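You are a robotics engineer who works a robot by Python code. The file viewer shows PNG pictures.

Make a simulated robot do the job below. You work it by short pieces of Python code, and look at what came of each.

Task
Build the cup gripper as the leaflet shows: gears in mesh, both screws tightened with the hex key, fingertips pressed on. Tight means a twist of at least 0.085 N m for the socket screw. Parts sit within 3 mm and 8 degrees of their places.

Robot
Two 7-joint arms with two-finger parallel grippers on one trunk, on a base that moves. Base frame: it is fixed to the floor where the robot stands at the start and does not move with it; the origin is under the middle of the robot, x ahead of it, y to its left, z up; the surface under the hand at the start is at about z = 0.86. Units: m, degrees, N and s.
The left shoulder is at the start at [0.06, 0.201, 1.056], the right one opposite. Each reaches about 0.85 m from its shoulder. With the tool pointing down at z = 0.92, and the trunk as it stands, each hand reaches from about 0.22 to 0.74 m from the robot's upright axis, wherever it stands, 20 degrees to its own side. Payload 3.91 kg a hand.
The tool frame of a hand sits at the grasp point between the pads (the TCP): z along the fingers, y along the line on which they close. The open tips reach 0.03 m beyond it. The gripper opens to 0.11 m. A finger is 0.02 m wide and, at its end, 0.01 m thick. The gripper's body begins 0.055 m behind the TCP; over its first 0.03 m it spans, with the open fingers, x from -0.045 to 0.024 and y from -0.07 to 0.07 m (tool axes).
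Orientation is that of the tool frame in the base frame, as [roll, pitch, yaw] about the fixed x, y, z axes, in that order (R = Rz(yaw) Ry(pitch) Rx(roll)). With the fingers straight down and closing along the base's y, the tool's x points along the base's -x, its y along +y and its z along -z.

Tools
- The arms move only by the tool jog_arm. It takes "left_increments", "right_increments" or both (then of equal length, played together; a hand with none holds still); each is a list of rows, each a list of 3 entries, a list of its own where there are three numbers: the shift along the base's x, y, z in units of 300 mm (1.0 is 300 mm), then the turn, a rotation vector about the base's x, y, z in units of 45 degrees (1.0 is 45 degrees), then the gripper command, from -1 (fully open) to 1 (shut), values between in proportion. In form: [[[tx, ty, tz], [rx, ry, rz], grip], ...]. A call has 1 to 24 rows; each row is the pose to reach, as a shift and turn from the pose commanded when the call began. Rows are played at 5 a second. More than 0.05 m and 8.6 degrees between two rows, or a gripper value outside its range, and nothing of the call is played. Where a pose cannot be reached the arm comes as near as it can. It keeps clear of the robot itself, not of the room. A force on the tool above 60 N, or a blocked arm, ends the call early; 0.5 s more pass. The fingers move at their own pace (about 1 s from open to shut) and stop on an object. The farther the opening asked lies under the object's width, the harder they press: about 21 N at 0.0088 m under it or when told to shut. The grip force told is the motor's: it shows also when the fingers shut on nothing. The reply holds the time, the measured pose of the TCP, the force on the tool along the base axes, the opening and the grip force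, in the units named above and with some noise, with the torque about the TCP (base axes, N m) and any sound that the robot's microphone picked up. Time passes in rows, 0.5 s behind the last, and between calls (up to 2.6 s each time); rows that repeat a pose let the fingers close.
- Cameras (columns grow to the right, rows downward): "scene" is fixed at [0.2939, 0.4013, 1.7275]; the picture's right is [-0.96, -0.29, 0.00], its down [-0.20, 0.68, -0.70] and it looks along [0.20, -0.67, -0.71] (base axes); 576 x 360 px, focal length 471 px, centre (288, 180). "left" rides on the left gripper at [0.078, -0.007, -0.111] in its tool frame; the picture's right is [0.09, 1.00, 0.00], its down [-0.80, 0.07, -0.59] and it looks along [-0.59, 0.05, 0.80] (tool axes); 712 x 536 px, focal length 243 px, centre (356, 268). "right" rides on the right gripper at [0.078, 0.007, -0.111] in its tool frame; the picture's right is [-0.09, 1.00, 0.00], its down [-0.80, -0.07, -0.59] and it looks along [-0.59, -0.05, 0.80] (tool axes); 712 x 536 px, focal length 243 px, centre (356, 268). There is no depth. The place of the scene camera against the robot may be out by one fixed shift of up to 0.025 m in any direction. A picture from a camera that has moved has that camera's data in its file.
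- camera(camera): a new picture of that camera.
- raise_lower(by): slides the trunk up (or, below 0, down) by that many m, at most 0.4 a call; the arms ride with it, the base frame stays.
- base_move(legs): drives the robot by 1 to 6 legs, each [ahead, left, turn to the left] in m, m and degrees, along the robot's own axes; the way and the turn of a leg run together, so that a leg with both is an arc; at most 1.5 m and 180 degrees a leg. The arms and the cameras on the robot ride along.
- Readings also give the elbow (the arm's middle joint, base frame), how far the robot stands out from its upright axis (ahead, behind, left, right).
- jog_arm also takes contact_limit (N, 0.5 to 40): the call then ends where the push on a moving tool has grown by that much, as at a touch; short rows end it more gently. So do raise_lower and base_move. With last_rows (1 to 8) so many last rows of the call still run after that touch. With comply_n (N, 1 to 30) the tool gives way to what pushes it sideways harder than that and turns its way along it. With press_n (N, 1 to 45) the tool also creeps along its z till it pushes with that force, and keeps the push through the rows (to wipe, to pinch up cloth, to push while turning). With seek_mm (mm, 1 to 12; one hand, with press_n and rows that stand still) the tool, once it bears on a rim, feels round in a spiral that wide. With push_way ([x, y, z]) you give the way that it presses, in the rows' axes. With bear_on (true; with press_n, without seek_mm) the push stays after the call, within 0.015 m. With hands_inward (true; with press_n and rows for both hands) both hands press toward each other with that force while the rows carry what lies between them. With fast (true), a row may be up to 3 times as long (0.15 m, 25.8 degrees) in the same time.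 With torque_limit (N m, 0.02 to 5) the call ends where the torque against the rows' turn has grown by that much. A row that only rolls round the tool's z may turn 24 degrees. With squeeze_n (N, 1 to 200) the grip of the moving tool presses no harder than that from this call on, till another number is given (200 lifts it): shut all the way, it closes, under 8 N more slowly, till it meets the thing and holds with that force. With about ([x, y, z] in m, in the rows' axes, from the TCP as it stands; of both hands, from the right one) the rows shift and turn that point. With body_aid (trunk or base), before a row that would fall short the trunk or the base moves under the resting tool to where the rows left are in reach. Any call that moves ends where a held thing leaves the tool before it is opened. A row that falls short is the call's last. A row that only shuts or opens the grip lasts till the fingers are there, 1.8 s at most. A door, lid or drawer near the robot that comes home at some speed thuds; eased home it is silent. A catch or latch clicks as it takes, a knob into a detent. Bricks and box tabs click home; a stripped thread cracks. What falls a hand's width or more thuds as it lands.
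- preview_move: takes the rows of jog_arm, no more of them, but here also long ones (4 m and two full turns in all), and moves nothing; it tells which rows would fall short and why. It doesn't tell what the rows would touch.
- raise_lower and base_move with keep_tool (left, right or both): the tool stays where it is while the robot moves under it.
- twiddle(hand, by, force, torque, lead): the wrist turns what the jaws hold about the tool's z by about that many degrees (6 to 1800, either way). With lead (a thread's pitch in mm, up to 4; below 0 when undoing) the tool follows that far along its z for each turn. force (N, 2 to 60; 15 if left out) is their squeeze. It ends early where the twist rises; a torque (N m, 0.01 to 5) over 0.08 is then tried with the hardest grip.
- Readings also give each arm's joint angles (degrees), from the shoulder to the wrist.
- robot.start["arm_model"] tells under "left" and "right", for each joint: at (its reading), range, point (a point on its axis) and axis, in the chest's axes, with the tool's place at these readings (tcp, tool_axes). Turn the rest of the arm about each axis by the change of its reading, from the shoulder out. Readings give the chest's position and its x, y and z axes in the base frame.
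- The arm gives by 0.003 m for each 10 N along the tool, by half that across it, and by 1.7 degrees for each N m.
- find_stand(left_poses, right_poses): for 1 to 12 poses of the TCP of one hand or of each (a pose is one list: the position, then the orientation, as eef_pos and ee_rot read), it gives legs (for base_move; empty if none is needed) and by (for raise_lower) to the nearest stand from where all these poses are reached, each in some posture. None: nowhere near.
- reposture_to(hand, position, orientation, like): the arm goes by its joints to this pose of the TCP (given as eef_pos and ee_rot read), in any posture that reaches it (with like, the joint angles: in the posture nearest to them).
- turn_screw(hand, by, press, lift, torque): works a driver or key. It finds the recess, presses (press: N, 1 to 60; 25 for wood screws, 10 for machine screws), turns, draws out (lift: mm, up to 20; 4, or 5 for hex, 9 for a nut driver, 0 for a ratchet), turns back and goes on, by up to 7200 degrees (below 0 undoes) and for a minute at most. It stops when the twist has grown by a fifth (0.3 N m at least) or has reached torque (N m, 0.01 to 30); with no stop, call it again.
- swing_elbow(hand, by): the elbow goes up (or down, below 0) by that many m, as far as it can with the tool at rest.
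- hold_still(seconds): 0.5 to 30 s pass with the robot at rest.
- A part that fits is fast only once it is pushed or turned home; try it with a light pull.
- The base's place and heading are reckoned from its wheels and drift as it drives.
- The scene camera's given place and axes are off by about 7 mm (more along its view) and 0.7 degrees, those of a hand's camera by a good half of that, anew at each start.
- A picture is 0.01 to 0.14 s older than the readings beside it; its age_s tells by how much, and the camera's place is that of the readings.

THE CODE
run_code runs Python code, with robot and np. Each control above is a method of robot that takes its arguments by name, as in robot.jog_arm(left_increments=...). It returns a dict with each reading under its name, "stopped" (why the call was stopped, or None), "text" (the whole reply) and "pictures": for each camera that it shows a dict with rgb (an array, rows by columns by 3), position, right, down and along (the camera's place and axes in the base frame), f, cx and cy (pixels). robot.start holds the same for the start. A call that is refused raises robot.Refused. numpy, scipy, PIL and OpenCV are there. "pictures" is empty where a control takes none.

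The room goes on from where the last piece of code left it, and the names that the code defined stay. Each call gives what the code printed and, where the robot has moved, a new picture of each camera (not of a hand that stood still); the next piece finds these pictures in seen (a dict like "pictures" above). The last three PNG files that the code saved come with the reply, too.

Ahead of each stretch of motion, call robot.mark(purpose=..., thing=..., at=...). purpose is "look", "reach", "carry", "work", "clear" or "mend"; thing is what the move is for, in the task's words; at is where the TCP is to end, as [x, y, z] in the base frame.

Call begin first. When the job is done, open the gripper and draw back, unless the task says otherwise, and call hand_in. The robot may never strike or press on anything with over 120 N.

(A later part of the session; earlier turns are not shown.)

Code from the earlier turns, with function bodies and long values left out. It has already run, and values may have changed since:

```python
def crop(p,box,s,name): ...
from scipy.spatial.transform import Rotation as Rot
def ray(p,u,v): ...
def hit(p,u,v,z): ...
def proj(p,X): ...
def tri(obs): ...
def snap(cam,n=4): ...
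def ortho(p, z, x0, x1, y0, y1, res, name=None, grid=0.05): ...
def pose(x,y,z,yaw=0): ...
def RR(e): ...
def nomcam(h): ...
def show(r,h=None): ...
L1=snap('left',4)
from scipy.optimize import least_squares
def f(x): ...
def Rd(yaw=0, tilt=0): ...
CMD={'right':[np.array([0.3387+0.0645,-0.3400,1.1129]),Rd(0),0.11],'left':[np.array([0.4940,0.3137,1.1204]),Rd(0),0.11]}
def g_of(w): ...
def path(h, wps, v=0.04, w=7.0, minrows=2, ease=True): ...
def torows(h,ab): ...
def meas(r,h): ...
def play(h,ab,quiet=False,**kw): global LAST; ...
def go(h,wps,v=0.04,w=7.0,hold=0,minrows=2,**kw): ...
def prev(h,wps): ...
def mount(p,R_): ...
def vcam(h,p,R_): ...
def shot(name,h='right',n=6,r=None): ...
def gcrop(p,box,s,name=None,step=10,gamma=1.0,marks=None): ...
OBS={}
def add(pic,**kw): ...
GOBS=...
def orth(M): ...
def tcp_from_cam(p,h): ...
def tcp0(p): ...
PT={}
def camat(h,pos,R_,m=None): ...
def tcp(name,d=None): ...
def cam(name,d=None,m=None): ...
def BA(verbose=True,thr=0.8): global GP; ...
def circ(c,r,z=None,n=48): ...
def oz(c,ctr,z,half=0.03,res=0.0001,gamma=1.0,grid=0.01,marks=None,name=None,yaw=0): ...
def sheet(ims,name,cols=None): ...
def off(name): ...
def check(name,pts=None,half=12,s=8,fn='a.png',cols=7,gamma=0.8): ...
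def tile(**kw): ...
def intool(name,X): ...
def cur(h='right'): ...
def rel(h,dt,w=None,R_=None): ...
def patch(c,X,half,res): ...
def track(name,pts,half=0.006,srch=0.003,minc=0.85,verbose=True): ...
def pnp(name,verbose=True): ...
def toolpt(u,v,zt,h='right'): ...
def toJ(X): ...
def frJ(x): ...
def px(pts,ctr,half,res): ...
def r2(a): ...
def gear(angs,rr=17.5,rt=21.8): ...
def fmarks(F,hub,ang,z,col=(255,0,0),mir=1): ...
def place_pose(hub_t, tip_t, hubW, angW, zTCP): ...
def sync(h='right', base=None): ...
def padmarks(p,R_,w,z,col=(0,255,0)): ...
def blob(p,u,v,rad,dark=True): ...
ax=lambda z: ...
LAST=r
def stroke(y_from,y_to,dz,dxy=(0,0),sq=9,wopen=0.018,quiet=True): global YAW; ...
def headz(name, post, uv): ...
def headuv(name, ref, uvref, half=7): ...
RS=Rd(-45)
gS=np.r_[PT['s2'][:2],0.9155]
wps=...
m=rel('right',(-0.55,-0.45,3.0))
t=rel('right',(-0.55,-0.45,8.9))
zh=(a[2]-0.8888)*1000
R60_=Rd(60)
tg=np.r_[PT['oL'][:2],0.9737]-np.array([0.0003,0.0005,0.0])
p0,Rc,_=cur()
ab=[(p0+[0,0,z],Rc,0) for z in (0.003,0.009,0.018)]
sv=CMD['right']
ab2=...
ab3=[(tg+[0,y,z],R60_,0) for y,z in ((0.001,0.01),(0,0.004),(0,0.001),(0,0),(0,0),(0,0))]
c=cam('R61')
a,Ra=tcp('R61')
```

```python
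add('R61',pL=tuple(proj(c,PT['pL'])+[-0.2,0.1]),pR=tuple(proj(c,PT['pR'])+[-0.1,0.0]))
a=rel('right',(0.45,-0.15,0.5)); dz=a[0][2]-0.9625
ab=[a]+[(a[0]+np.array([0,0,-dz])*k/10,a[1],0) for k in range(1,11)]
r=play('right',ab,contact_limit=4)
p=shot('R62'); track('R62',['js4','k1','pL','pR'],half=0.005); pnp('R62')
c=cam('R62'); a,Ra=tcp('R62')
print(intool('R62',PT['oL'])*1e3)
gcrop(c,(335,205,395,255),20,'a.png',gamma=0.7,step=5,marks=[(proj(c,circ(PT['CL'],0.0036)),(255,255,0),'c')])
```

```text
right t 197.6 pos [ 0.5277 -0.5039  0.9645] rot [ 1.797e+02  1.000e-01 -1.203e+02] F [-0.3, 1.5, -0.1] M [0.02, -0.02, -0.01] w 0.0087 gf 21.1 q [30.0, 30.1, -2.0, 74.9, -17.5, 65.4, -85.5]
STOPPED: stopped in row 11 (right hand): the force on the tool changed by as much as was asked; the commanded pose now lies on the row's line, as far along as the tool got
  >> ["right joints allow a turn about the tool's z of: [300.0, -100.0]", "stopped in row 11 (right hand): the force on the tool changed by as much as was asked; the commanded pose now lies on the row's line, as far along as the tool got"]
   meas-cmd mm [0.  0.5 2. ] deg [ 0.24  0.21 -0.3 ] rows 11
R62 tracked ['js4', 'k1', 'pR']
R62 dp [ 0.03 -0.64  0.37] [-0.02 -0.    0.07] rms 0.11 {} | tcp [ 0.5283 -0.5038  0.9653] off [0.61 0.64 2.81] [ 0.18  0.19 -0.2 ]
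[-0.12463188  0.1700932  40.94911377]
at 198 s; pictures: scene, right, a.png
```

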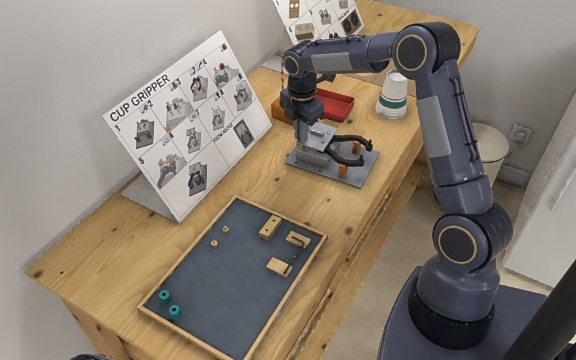

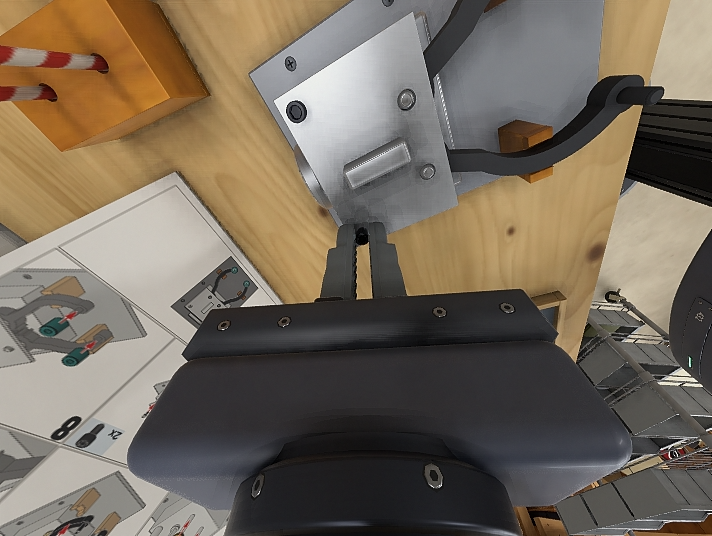

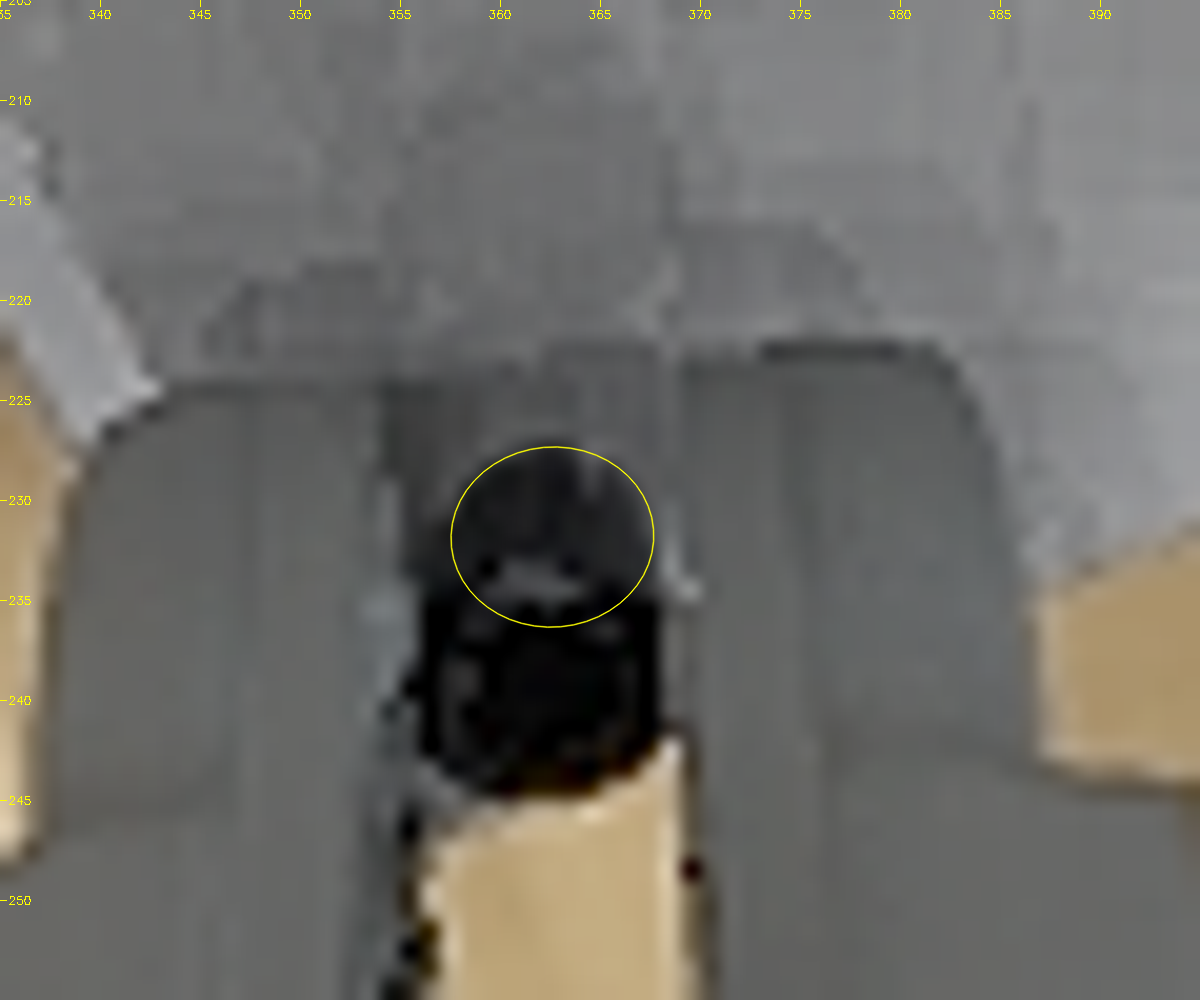

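```python
CMD['right'][0][2]=0.9647; YAW=60
p0,Rc,_=cur()
robot.mark(purpose='work',thing='socket screw',at=[0.528,-0.5035,0.961])
p1=p0+[0,0.0002,-0.0012]
ab=[(p1,Rd(56),0)]+[(p1,Rd(y),0) for y in np.linspace(56,-160,11)[1:]]+[(p1,Rd(-160),0.018)]
r=play('right',ab,squeeze_n=9); YAW=-160
JT6=['js1','js2','js3','js4','pL','pR','k1','k2']
p=shot('R63'); track('R63',JT6,half=0.005); pnp('R63')
c=cam('R63'); print(intool('R63',PT['oL'])*1e3)
gcrop(c,(345,220,385,255),25,'a.png',gamma=0.6,step=5,marks=[(proj(c,circ(PT['oL'],0.005,0.9377)),(255,0,0),'c')])
```

```text
right t 200.8 pos [ 0.5261 -0.5039  0.9631] rot [179.8   0.2  20.1] F [0.6, -0.3, 0.1] M [0.0, -0.01, 0.01] w 0.0176 gf 0.1 q [2.6, 37.1, -48.2, 75.6, 13.0, 63.9, 114.5]
  >> ["right joints allow a turn about the tool's z of: [80.0, -320.0]"]
   meas-cmd mm [-1.6  0.3 -0.4] deg [-0.26  0.12  0.1 ] rows 12
R63 tracked ['js2', 'k1', 'k2']
R63 dp [ 0.83  0.09 -0.07] [-0.   -0.03 -0.01] rms 0.14 {} | tcp [ 0.5274 -0.5033  0.9638] off [-0.29  0.95  0.25] [-0.21  0.06  0.04]
[ 0.67183475  0.28403809 39.39061967]
at 201 s; pictures: scene, right, a.png
```

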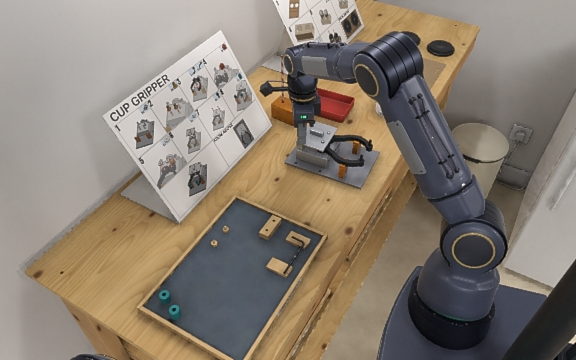

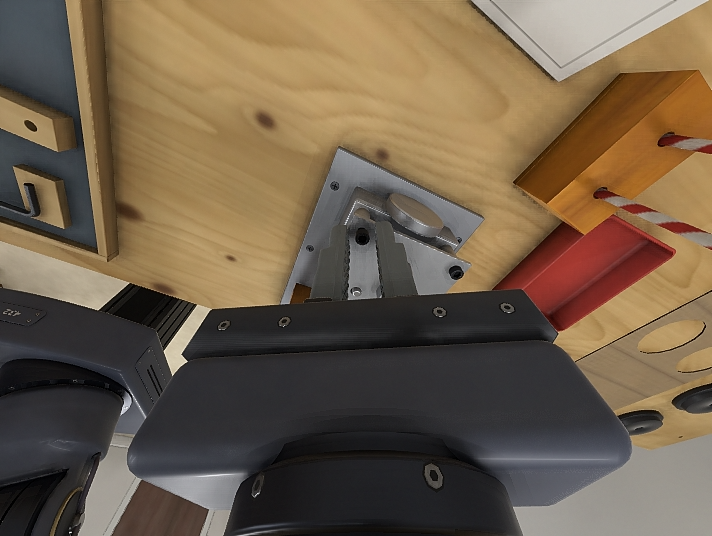

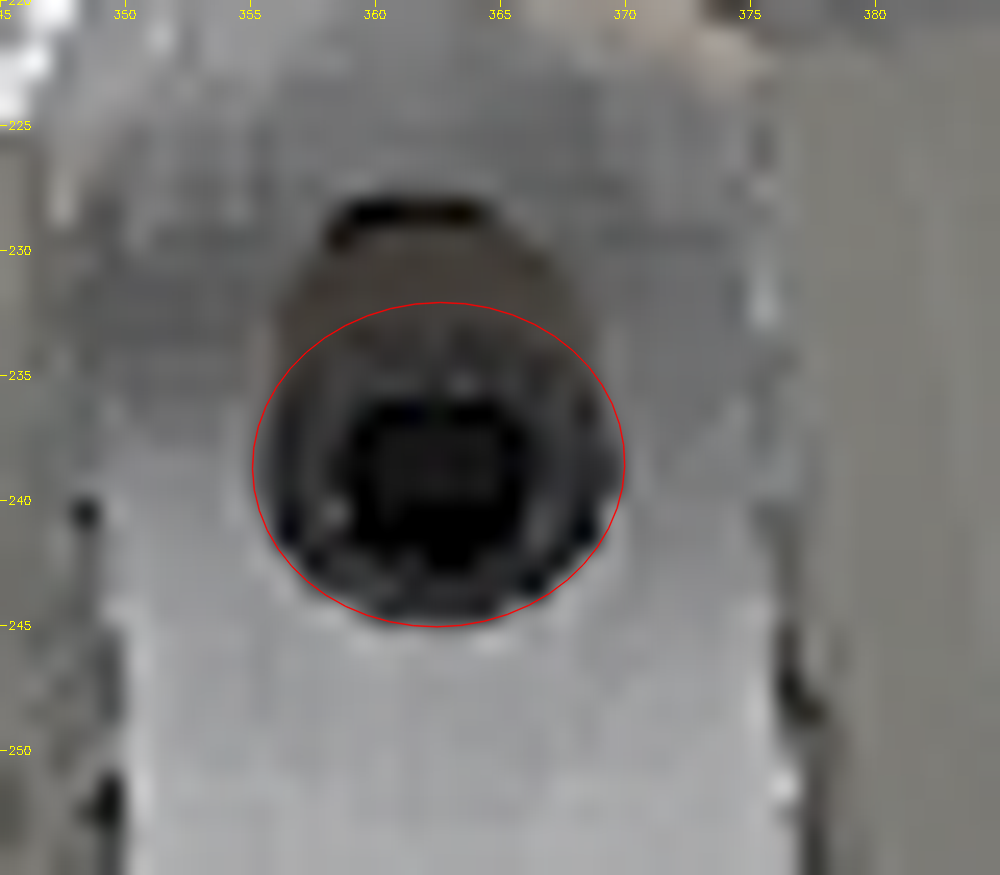

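```python
c=cam('R63')
for n,uv in dict(js1=(309.8,247.7),pL=(355.5,292)).items():
    print(n,proj(c,PT[n]))
OBS[('R63','js1')]=blob(c,*proj(c,PT['js1']),5); pnp('R63')
print(headz('R63','oL',(362.6,238.7)))
JT6=['js1','js2','k1','k2']
for nm in ['R64','R65']:
    r=stroke(70,-160,0.00055,quiet=False)
    p=shot(nm); track(nm,JT6,half=0.005); pnp(nm)
    uv,sc=headuv(nm,'R63',(362.6,238.7)); print(nm,uv,sc,headz(nm,'oL',uv))
```

```text
js1 [309.95608001 248.47728369]
pL [357.03052866 293.51260769]
R63 dp [ 0.79  0.18 -0.12] [-0.01 -0.03 -0.03] rms 0.18 {} | tcp [ 0.5273 -0.5032  0.9637] off [-0.34  1.03  0.2 ] [-0.22  0.06  0.02]
(np.float64(0.9376823659539758), array([-0.01511728,  0.04812317]))
right t 207.1 pos [ 0.5263 -0.5042  0.9627] rot [ 1.798e+02 -1.000e-01  2.010e+01] F [-0.5, -0.5, 0.0] M [0.0, -0.02, 0.0] w 0.0181 gf 0.1 q [3.1, 36.8, -47.3, 75.7, 12.4, 63.6, 114.8]
  >> ["right joints allow a turn about the tool's z of: [80.0, -320.0]"]
   meas-cmd mm [-1.4  0.  -0.2] deg [-0.15 -0.16  0.1 ] rows 23
R64 tracked ['js1', 'js2', 'k1', 'k2']
R64 dp [ 0.13 -0.4   0.14] [-0.03  0.01 -0.01] rms 0.18 {} | tcp [ 0.5272 -0.5032  0.9629] off [-0.46  1.03 -0.03] [-0.19 -0.11  0.05]
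R64 [362.4 238.9] 0.9810179 (np.float64(0.9372241575123843), array([-0.06412781,  0.20435204]))
right t 214.0 pos [ 0.5277 -0.5022  0.9625] rot [180.    0.   19.9] F [0.1, -0.5, -0.1] M [0.02, -0.02, 0.0] w 0.0183 gf 0.0 q [2.6, 37.4, -48.3, 75.5, 13.4, 63.9, 114.6]
  >> ["right joints allow a turn about the tool's z of: [80.0, -320.0]"]
   meas-cmd mm [0.  2.  0.1] deg [ 0.   0.  -0.1] rows 23
R65 tracked ['js1', 'js2', 'k1', 'k2']
R65 dp [ 0.4   0.11 -0.08] [-0.01 -0.01 -0.01] rms 0.17 {} | tcp [ 0.5285 -0.5023  0.9627] off [0.82 1.96 0.29] [-0.02  0.03 -0.13]
R65 [363.8 240.5] 0.9727506 (np.float64(0.9366945627336636), array([ 0.02694853, -0.08545419]))
at 214 s; pictures: scene
```

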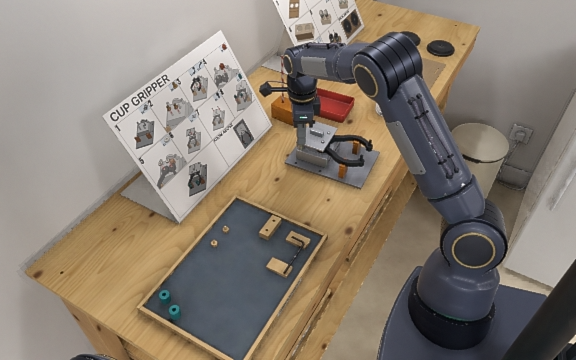

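```python
for nm,dz in [('R66',0.0005),('R67',0.0005),('R68',0.0004)]:
    r=stroke(70,-160,dz,quiet=False)
    p=shot(nm); track(nm,JT6,half=0.005); pnp(nm)
    uv,sc=headuv(nm,'R63',(362.6,238.7)); print(nm,uv,sc,headz(nm,'oL',uv))
# hex key and its rests
ctr=(0.47,-0.19)
sheet([oz(cam('R47'),ctr,0.879,0.07,0.00016,yaw=-13,gamma=0.8),oz(cam('R10'),ctr,0.879,0.07,0.00016,yaw=-13,gamma=0.8)],'a.png')
sheet([oz(cam('R14'),ctr,0.879,0.07,0.00016,yaw=-13,gamma=0.8),oz(cam('R25'),ctr,0.879,0.07,0.00016,yaw=-13,gamma=0.8)],'b.png')
```

```text
right t 220.2 pos [ 0.5278 -0.5022  0.9607] rot [1.798e+02 1.000e-01 1.960e+01] F [0.1, -0.1, 0.4] M [-0.05, 0.01, 0.0] w 0.0179 gf 0.1 q [2.8, 37.1, -47.6, 75.9, 12.5, 63.5, 115.4]
  >> ["right joints allow a turn about the tool's z of: [80.0, -320.0]"]
   meas-cmd mm [ 0.1  2.  -1.2] deg [-0.22  0.03 -0.4 ] rows 23
R66 tracked ['js1', 'js2', 'k1', 'k2']
R66 dp [-0.29 -0.45  0.19] [-0.03  0.03 -0.01] rms 0.17 {} | tcp [ 0.5278 -0.502   0.9617] off [ 0.09  2.22 -0.19] [-0.27  0.06 -0.41]
R66 [364.2 239.7] 0.96050406 (np.float64(0.9358235674755535), array([ 0.00331025, -0.01029913]))
right t 226.1 pos [ 0.5285 -0.5025  0.961 ] rot [180.    0.2  19.6] F [-0.2, 0.8, 1.0] M [-0.03, 0.0, -0.03] w 0.0179 gf 0.0 q [3.4, 37.1, -46.8, 75.4, 12.2, 63.8, 115.7]
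  >> ["right joints allow a turn about the tool's z of: [80.0, -320.0]"]
   meas-cmd mm [ 0.8  1.7 -0.4] deg [-0.07  0.19 -0.4 ] rows 23
R67 tracked ['js1', 'js2', 'k1', 'k2']
R67 dp [0.06 0.33 0.14] [0.   0.01 0.  ] rms 0.2 {} | tcp [ 0.5287 -0.5025  0.9613] off [ 1.07  1.74 -0.14] [-0.    0.24 -0.41]
R67 [363.4 240.7] 0.9678364 (np.float64(0.9353677505108382), array([ 0.01693102, -0.05572413]))
right t 232.2 pos [ 0.528  -0.502   0.9605] rot [179.9   0.3  20. ] F [0.0, 1.0, -0.2] M [-0.01, 0.02, 0.0] w 0.0179 gf 0.1 q [3.4, 36.9, -46.5, 75.8, 11.6, 63.3, 115.7]
  >> ["right joints allow a turn about the tool's z of: [80.0, -320.0]"]
   meas-cmd mm [ 0.3  2.2 -0.5] deg [-0.2   0.25  0.  ] rows 23
R68 tracked ['js1', 'js2', 'k1', 'k2']
R68 dp [ 0.12 -0.39 -0.17] [-0.05 -0.01 -0.01] rms 0.18 {} | tcp [ 0.5285 -0.5021  0.9609] off [ 0.79  2.11 -0.1 ] [-0.25  0.23 -0.03]
R68 [364.  240.1] 0.9536312 (np.float64(0.9345574307024131), array([ 0.04725543, -0.14573109]))
at 232 s; pictures: scene, a.png, b.png
```

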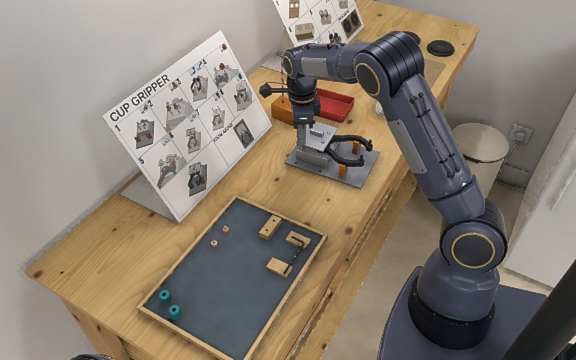

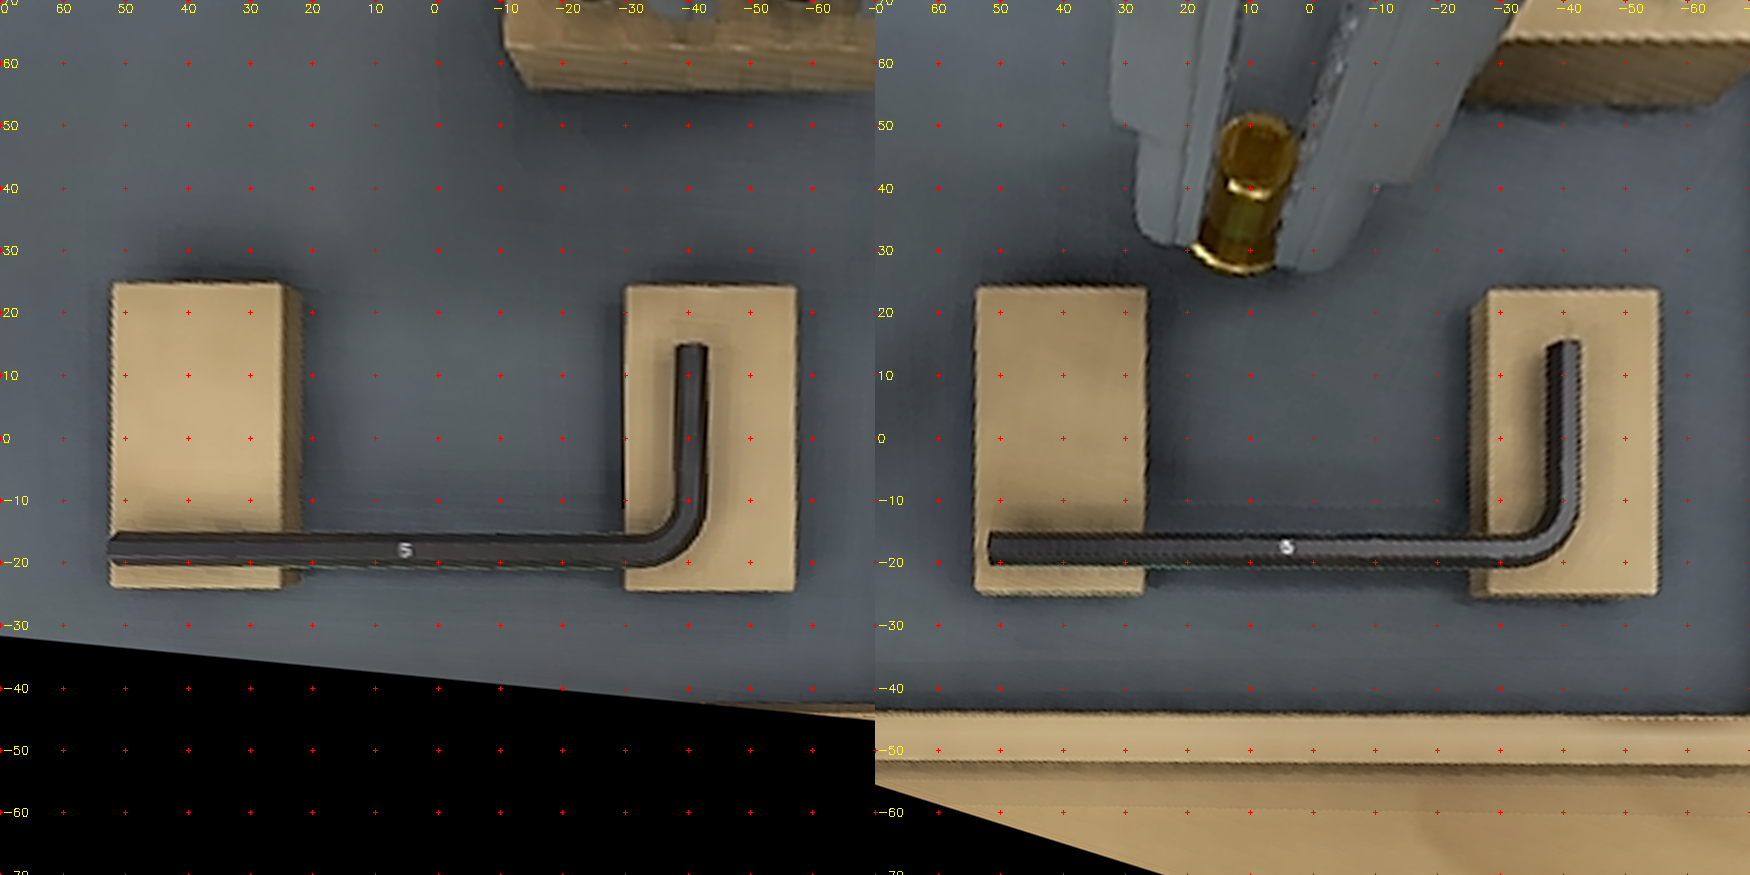

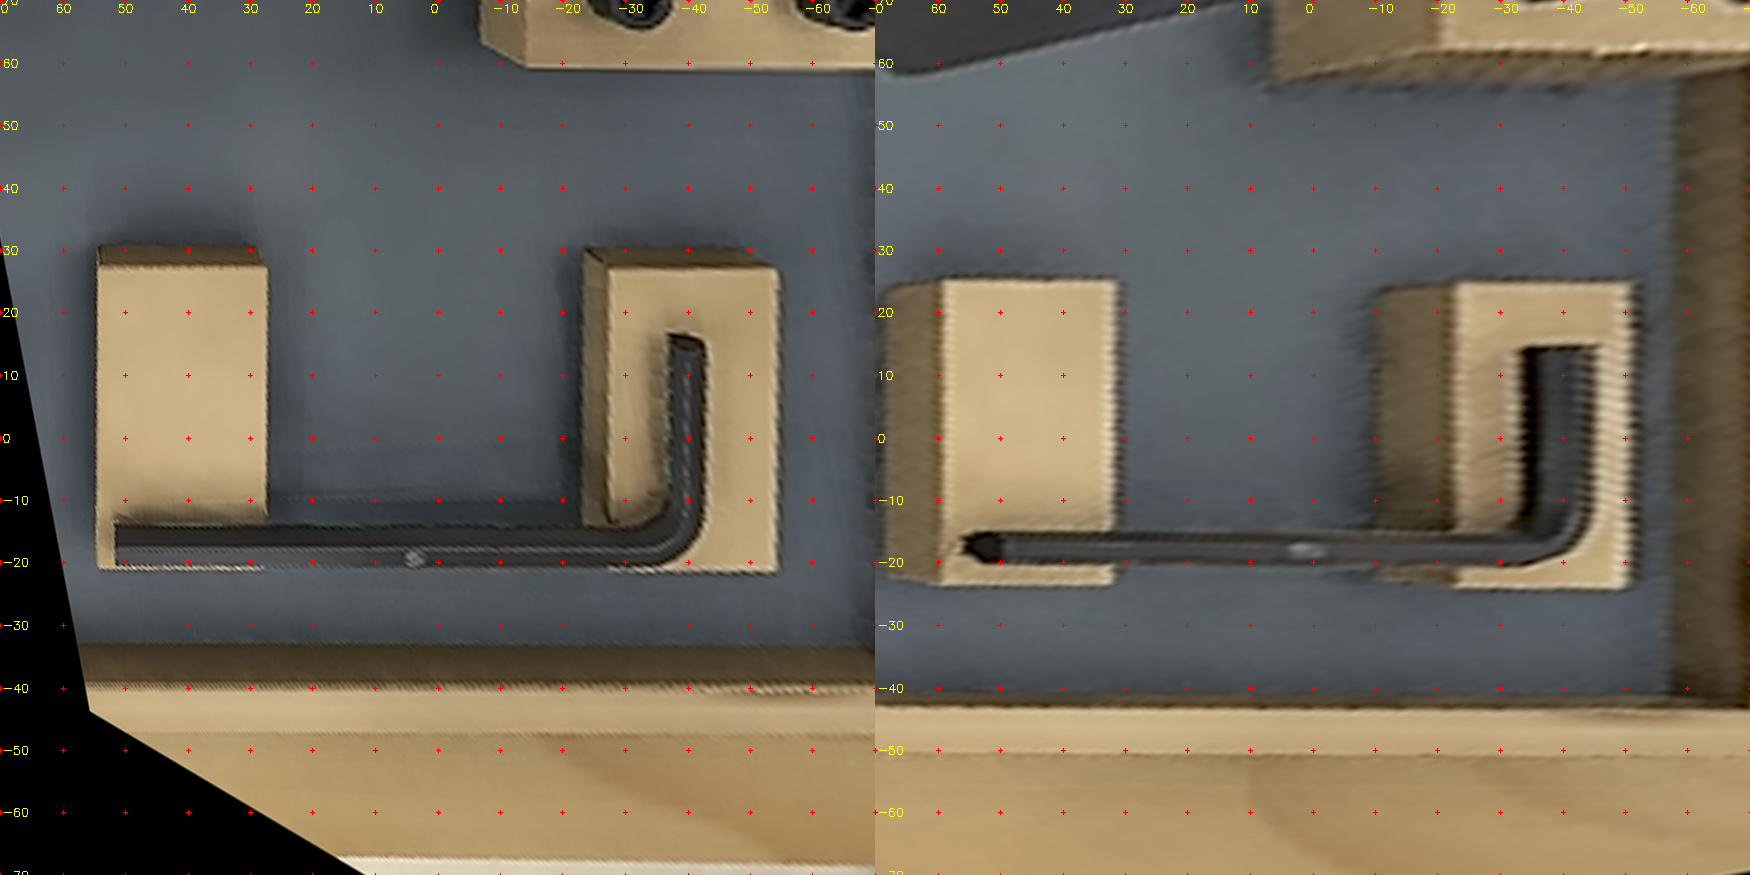

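```python
RTr=Rot.from_euler('z',-13,degrees=True)
def frT(x,y,z): return np.array([0.47,-0.19,z])+RTr.apply([x/1000,y/1000,0])
gK=frT(-18,12,0.903); RK=Rd(-103); print(gK)
RH=Rot.from_rotvec(RTr.apply([-np.pi/2,0,0]))*RK; print(np.round(RH.as_matrix(),2))
HO=np.array([0.455,-0.235,1.035])
print(prev('left',[(gK+[0,0,0.06],RK,0.02),(gK,RK,0.02),(gK+[0,0,0.08],RK,0),(HO,RH,0)]))
print(robot.find_stand(left_poses=[list(gK)+RK.as_euler('xyz',degrees=True).tolist(),list(HO)+RH.as_euler('xyz',degrees=True).tolist()])['text'])
a=gcrop(L1,(215,200,280,265),10,gamma=0.8);b=gcrop(L1,(425,215,490,280),10,gamma=0.8); sheet([a,b],'a.png')
# arm model for looking at postures
def fk(h,q):
    M=robot.start['arm_model'][h]; pts=[np.array(x) for x in M['point']]+[np.array(M['tcp'])]; axs=[np.array(x)/np.linalg.norm(x) for x in M['axis']]; Rt=Rot.from_matrix(orth(np.array(M['tool_axes'])).T)
    for i in range(7):
        R_=Rot.from_rotvec(axs[i]*np.radians(q[i]-M['at'][i]))
        for j in range(i+1,8): pts[j]=pts[i]+R_.apply(pts[j]-pts[i])
        for j in range(i+1,7): axs[j]=R_.apply(axs[j])
        Rt=R_*Rt
    o=np.array([0.066,0,1.056]); return np.array(pts)+o,Rt
def ik(h,p,R_,q0,wq=2e-4):
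    def f(q):
        P_,Rt=fk(h,q); return np.r_[(P_[-1]-p)*10,(Rt*R_.inv()).as_rotvec(),(q-q0)*wq]
    rg=np.array(robot.start['arm_model'][h]['range'])
    s=least_squares(f,np.array(q0,float),bounds=(rg[:,0],rg[:,1])); return s.x,np.abs(s.fun[:6]).max()
q=np.array(robot.start['left_joint angles'])
for p_,R_ in [(gK+[0,0.2,0.1],Rd(-50)),(gK,RK),((gK+HO)/2+[0,0,0.03],Rot.from_rotvec(RTr.apply([-np.pi/4,0,0]))*RK),(HO,RH)]:
    q,e=ik('left',p_,R_,q); print(np.round(q),round(e,4),np.round(fk('left',q)[0][[3,5]],3).tolist())
```

```text
[ 0.45516075 -0.17425844  0.903     ]
[[-0.    0.97 -0.22]
 [ 0.   -0.22 -0.97]
 [-1.   -0.   -0.  ]]
every row is in reach
legs: []
by: 0.0
[-23.  30.  14. 103. -26.  62.   1.] 0.0001 [[0.281, 0.24, 1.353], [0.455, 0.026, 1.208]]
[-35.  64.  21.  79. -37.  62. -31.] 0.0001 [[0.372, 0.087, 1.256], [0.455, -0.174, 1.108]]
[ -6.  60.  49.  91. -27.  37. -46.] 0.0002 [[0.416, 0.229, 1.226], [0.488, -0.063, 1.144]]
[ 15.  96.  77.  94. -27.  24. -71.] 0.0002 [[0.45, 0.27, 0.995], [0.501, -0.035, 1.035]]
at 232 s; pictures: scene, a.png
```

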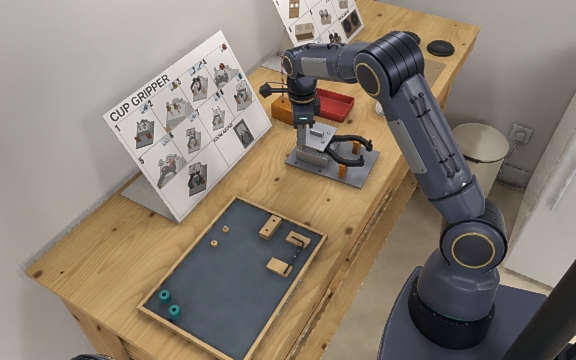

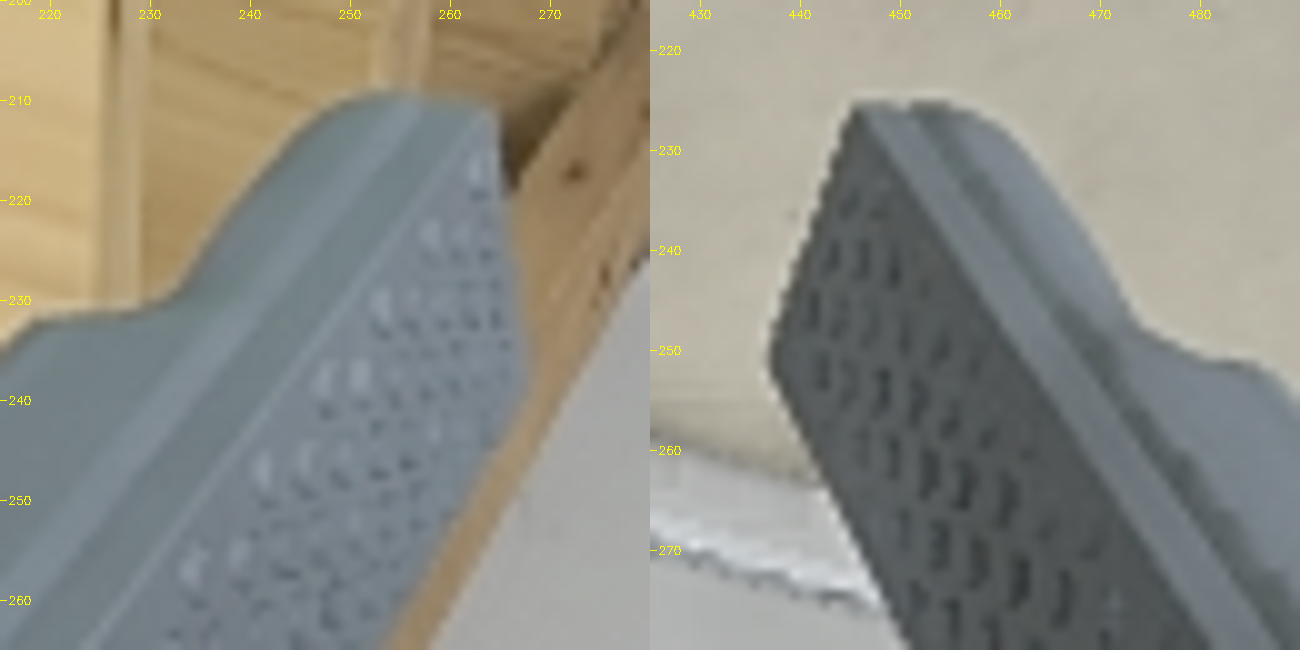

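```python
GOBS+=[('left',0.1098,1,-1,(264.5,210.5)),('left',0.1098,-1,-1,(267.8,238.5)),('left',0.1098,1,1,(445.3,225)),('left',0.1098,-1,1,(436.8,251.5))]
robot.mark(purpose='reach',thing='hex key',at=gK.tolist())
CMD['left'][0]=np.array([0.4940,0.3137,1.1200])
tg=gK+[0,0,0.018]
ab=path('left',[((0.462,-0.11,0.99),Rd(-95),0.025),(tg+[0,0,0.03],RK,0.017)],v=0.045,w=7.8); ab=ab[:-1]+[(tg+[0,0,z],RK,0.017) for z in (0.024,0.012,0.005,0.001,0,0,0)]
r=play('left',ab)
p=shot('L2',h='left')
check('L2',['kb1','kb2','bk1','bk2','bk3','t1','t2','trNL','trNR','k1','k2','js1','js2'],fn='b.png')
c=cam('L2'); gcrop(c,(270,120,440,300),6,'a.png',gamma=0.8,marks=[(proj(c,np.array([frT(-18,52,0.8783),frT(-18,-40,0.8783)])),(255,0,0),'o')])
```

```text
left t 237.3 pos [ 0.4545 -0.1755  0.9236] rot [-1.799e+02  1.000e-01  7.700e+01] F [-0.5, 0.0, 0.1] M [-0.02, -0.04, -0.01] w 0.017 gf 0.2 q [-35.8, 61.6, 21.7, 78.7, -35.9, 63.6, -31.2]
  >> ["left joints allow a turn about the tool's z of: [150.0, -260.0]"]
   meas-cmd mm [-0.7 -1.2  2.6] deg [-0.07  0.12 -0.  ] rows 22
at 237 s; pictures: scene, left, b.png, a.png
```

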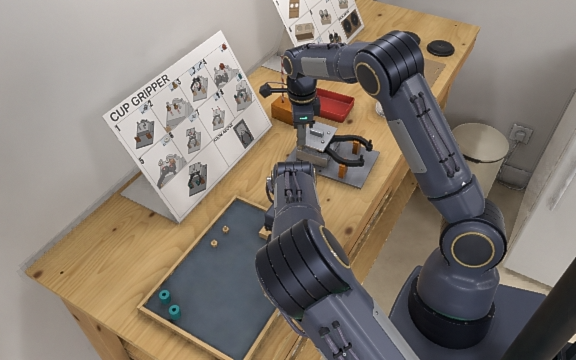

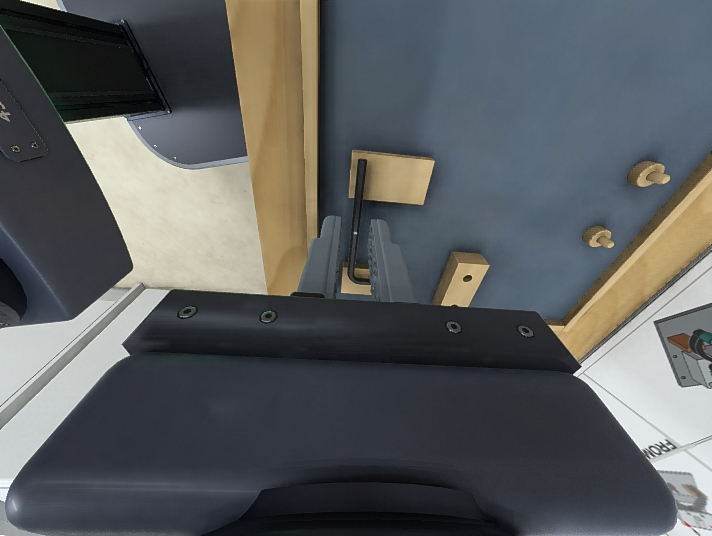

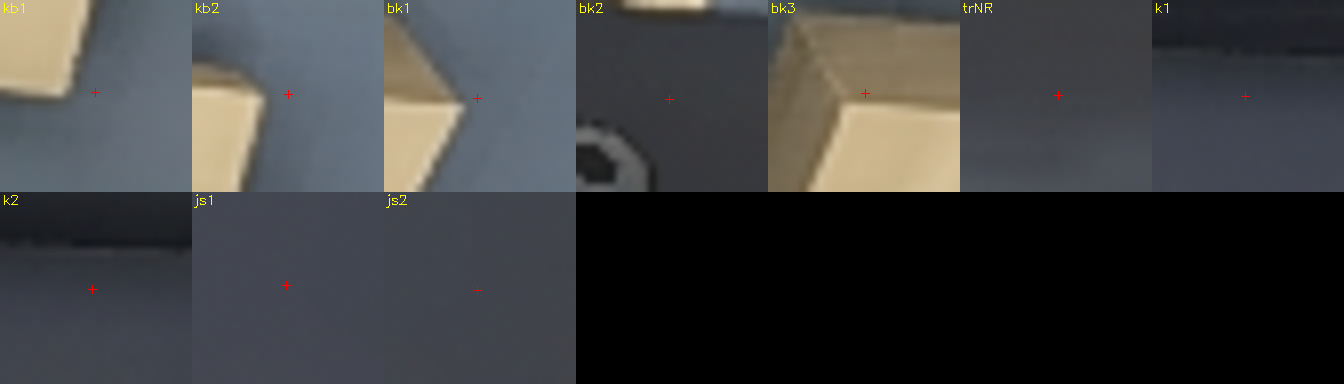

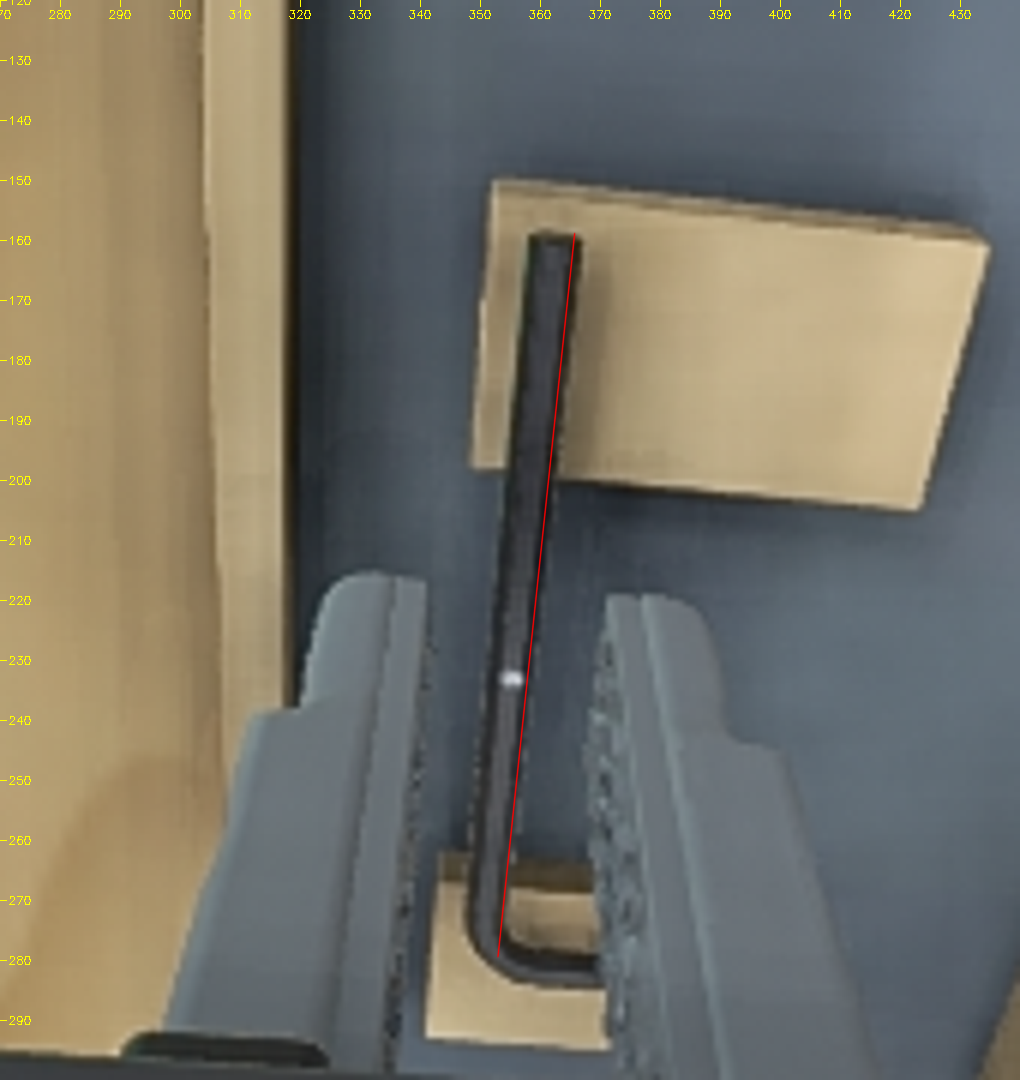

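```python
tile(kb1=(66,98),kb2=(263,97),bk1=(464,105),bk3=(844,103))
GOBS+=[('left',0.017,1,-1,(341,216.6)),('left',0.017,1,1,(371.2,218.8))]
BA(verbose=False); pnp('L2')
zk=PT['kb1'][2]+0.0029; print(zk)
c=cam('L2'); k1_=hit(c,362.5,159.3,zk); k2_=hit(c,352.3,262,zk)
print(intool('L2',k1_)*1e3,intool('L2',k2_)*1e3,k1_,frT(-18,52,zk))
```

```text
right mount mm [ 4.96 -2.4  -5.84] deg [ 0.35 -0.36  0.46] sd [0.17 0.12 0.8 ] [0.02 0.04 0.03]
left mount mm [-4.56  1.07  3.25] deg [-0.15 -0.1  -0.02] sd [0.44 0.33 0.88] [0.1  0.14 0.08]
GP [ 9.76  0.62 29.44  0.22] cost 212.35637684869766
L2 dp [ 0.45 -0.12 -0.41] [ 0.01  0.01 -0.02] rms 0.28 {} | tcp [ 0.4546 -0.1741  0.923 ] off [-0.56  0.11  1.97] [-0.04  0.09 -0.01]
0.8785904074663209
[40.1628758   0.8816282  44.33145518] [-33.61891556   0.74664174  44.41484038] [ 0.46442761 -0.13524577  0.87859041] [ 0.46415879 -0.13528364  0.87859041]
at 237 s; pictures: none, as the robot has not moved
```

```python
m=rel('left',(0,0.7,7)); t=rel('left',(0,0.7,18.8))
r=play('left',[m]+[(t[0]+[0,0,z],t[1],t[2]) for z in (0.005,0.0015,0,0)]+[(t[0],t[1],0)],squeeze_n=200)
p=shot('L3',h='left'); track('L3',['kb1','kb2','bk1','bk3']); pnp('L3')
c=cam('L3'); gcrop(c,(270,120,440,300),6,'a.png',gamma=0.8); print((tcp('L3')[0][2]-zk)*1000)
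```

```text
left t 239.1 pos [ 0.4545 -0.1759  0.9022] rot [ 1.798e+02 -1.000e-01  7.700e+01] F [0.1, 0.1, 0.1] M [0.01, -0.01, 0.04] w 0.0049 gf 21.0 q [-36.0, 63.3, 20.6, 79.4, -37.1, 61.1, -30.3]
  >> ["left joints allow a turn about the tool's z of: [150.0, -260.0]"]
   meas-cmd mm [-1.3 -1.5  0. ] deg [ 0.05 -0.22 -0.  ] rows 6
L3 tracked ['kb1', 'kb2', 'bk1', 'bk3']
L3 dp [ 0.53 -0.11 -0.21] [ 0.    0.   -0.01] rms 0.27 {} | tcp [ 0.4549 -0.1743  0.9026] off [-0.96  0.1   0.45] [ 0.07 -0.3   0.02]
24.055887493603656
at 239 s; pictures: scene, left, a.png
```

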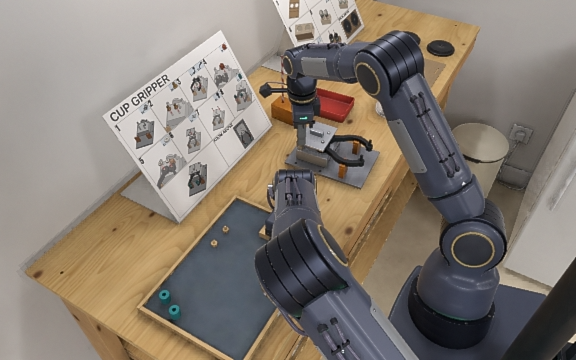

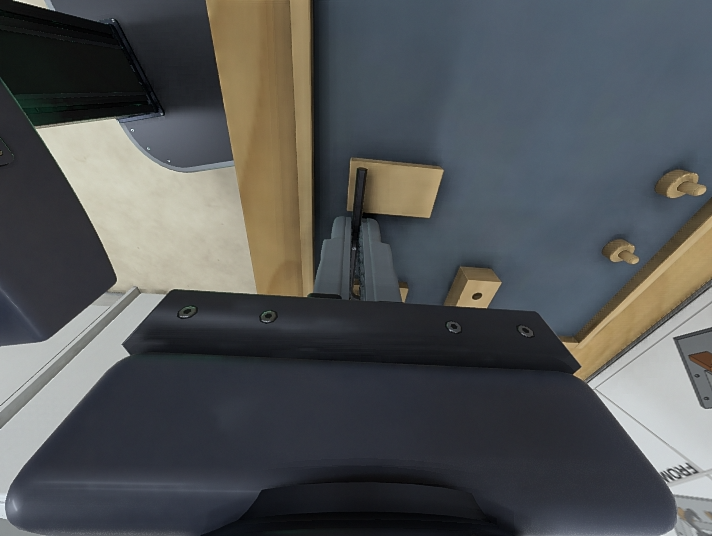

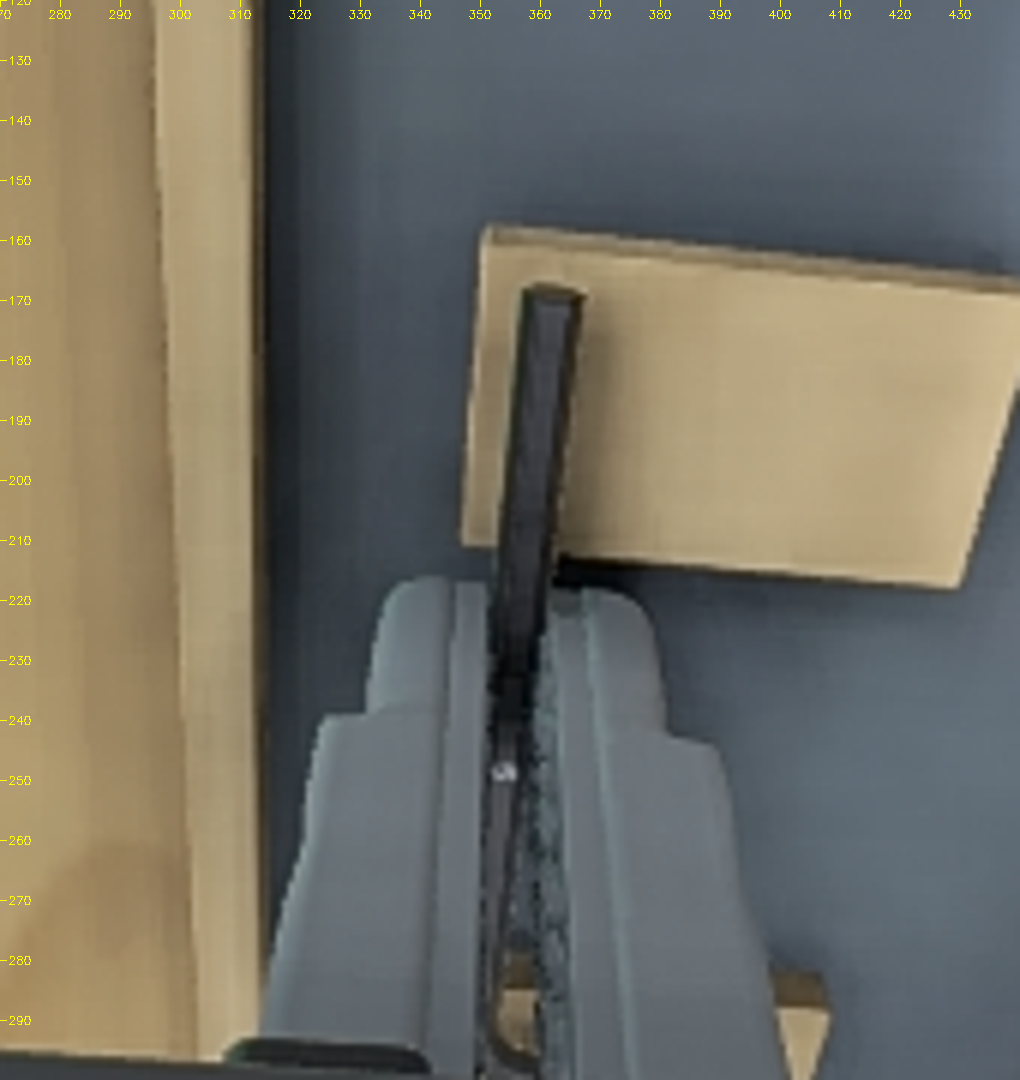

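```python
def play2(abL,abR,quiet=False,**kw):
    global LAST
    n=max(len(abL),len(abR)); abL=abL+[abL[-1]]*(n-len(abL)); abR=abR+[abR[-1]]*(n-len(abR))
    for i in range(0,n,24):
        a_,b_=abL[i:i+24],abR[i:i+24]
        r=robot.jog_arm(left_increments=torows('left',a_),right_increments=torows('right',b_),**kw); LAST=r
        CMD['left']=[a_[-1][0].copy(),a_[-1][1],a_[-1][2]]; CMD['right']=[b_[-1][0].copy(),b_[-1][1],b_[-1][2]]
        if r['stopped']: break
    if not quiet:
        for h in ('left','right'):
            show(r,h); p,R_=meas(r,h); print('   meas-cmd mm',np.round((p-CMD[h][0])*1000,1),'deg',np.round(np.degrees((R_*CMD[h][1].inv()).as_rotvec()),2),'rows',n)
    return r
KEYPICK=cur('left')
ktop=HO+RH.apply([-0.0547,0,0.0241]); print(ktop)
RKr=Rd(-13); tR=ktop+[0,0,0.044]
robot.mark(purpose='carry',thing='hex key',at=HO.tolist())
pl,Rl,_=cur('left'); pr,Rr,_=cur('right')
Rmid=Rot.from_rotvec(RTr.apply([-np.radians(25),0,0]))*RK
abL=path('left',[(pl+[0,0,0.035],Rl,0),(pl+[0,-0.01,0.095],Rmid,0),(HO,RH,0)],v=0.03,w=7.0)
abR=path('right',[(pr+[0,0,0.025],Rr,0.02),((0.50,-0.44,1.08),Rd(-110),0.022),(tR+[0.01,-0.07,0.012],Rd(-35),0.024),(tR,RKr,0.024)],v=0.04,w=7.9)
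print(len(abL),len(abR))
abR=abR+[abR[-1]]*3
r=play2(abL,abR,squeeze_n=200)
p=shot('R69'); p=shot('L4',h='left')
sheet([gcrop(cam('R69'),(290,170,440,300),6,gamma=0.7),gcrop(cam('L4'),(290,140,440,300),5,gamma=0.7)],'a.png')
```

```text
[ 0.44957868 -0.25848232  1.0897    ]
17 22
left t 244.3 pos [ 0.4536 -0.2351  1.0358] rot [-148.    89.9  108.9] F [-0.5, -0.8, -0.9] M [0.05, 0.0, 0.03] w 0.0049 gf 20.8 q [13.9, 92.4, 74.0, 94.2, -17.3, 22.0, -78.7]
  >> ["left joints allow a turn about the tool's z of: [130.0, -310.0]", "right joints allow a turn about the tool's z of: [150.0, -190.0]"]
   meas-cmd mm [-1.4 -0.1  0.8] deg [ 0.09  0.03 -0.1 ] rows 25
right t 244.3 pos [ 0.4485 -0.2575  1.1322] rot [179.8   0.  167.2] F [-0.2, 1.3, 0.0] M [-0.02, -0.02, 0.01] w 0.0234 gf 0.0 q [-26.0, 3.1, -19.0, 97.0, -18.9, 82.8, 22.6]
  >> ["left joints allow a turn about the tool's z of: [130.0, -310.0]", "right joints allow a turn about the tool's z of: [150.0, -190.0]"]
   meas-cmd mm [-1.1  1.  -1.5] deg [ 0.19 -0.04  0.2 ] rows 25
at 244 s; pictures: scene, right, left, a.png
```

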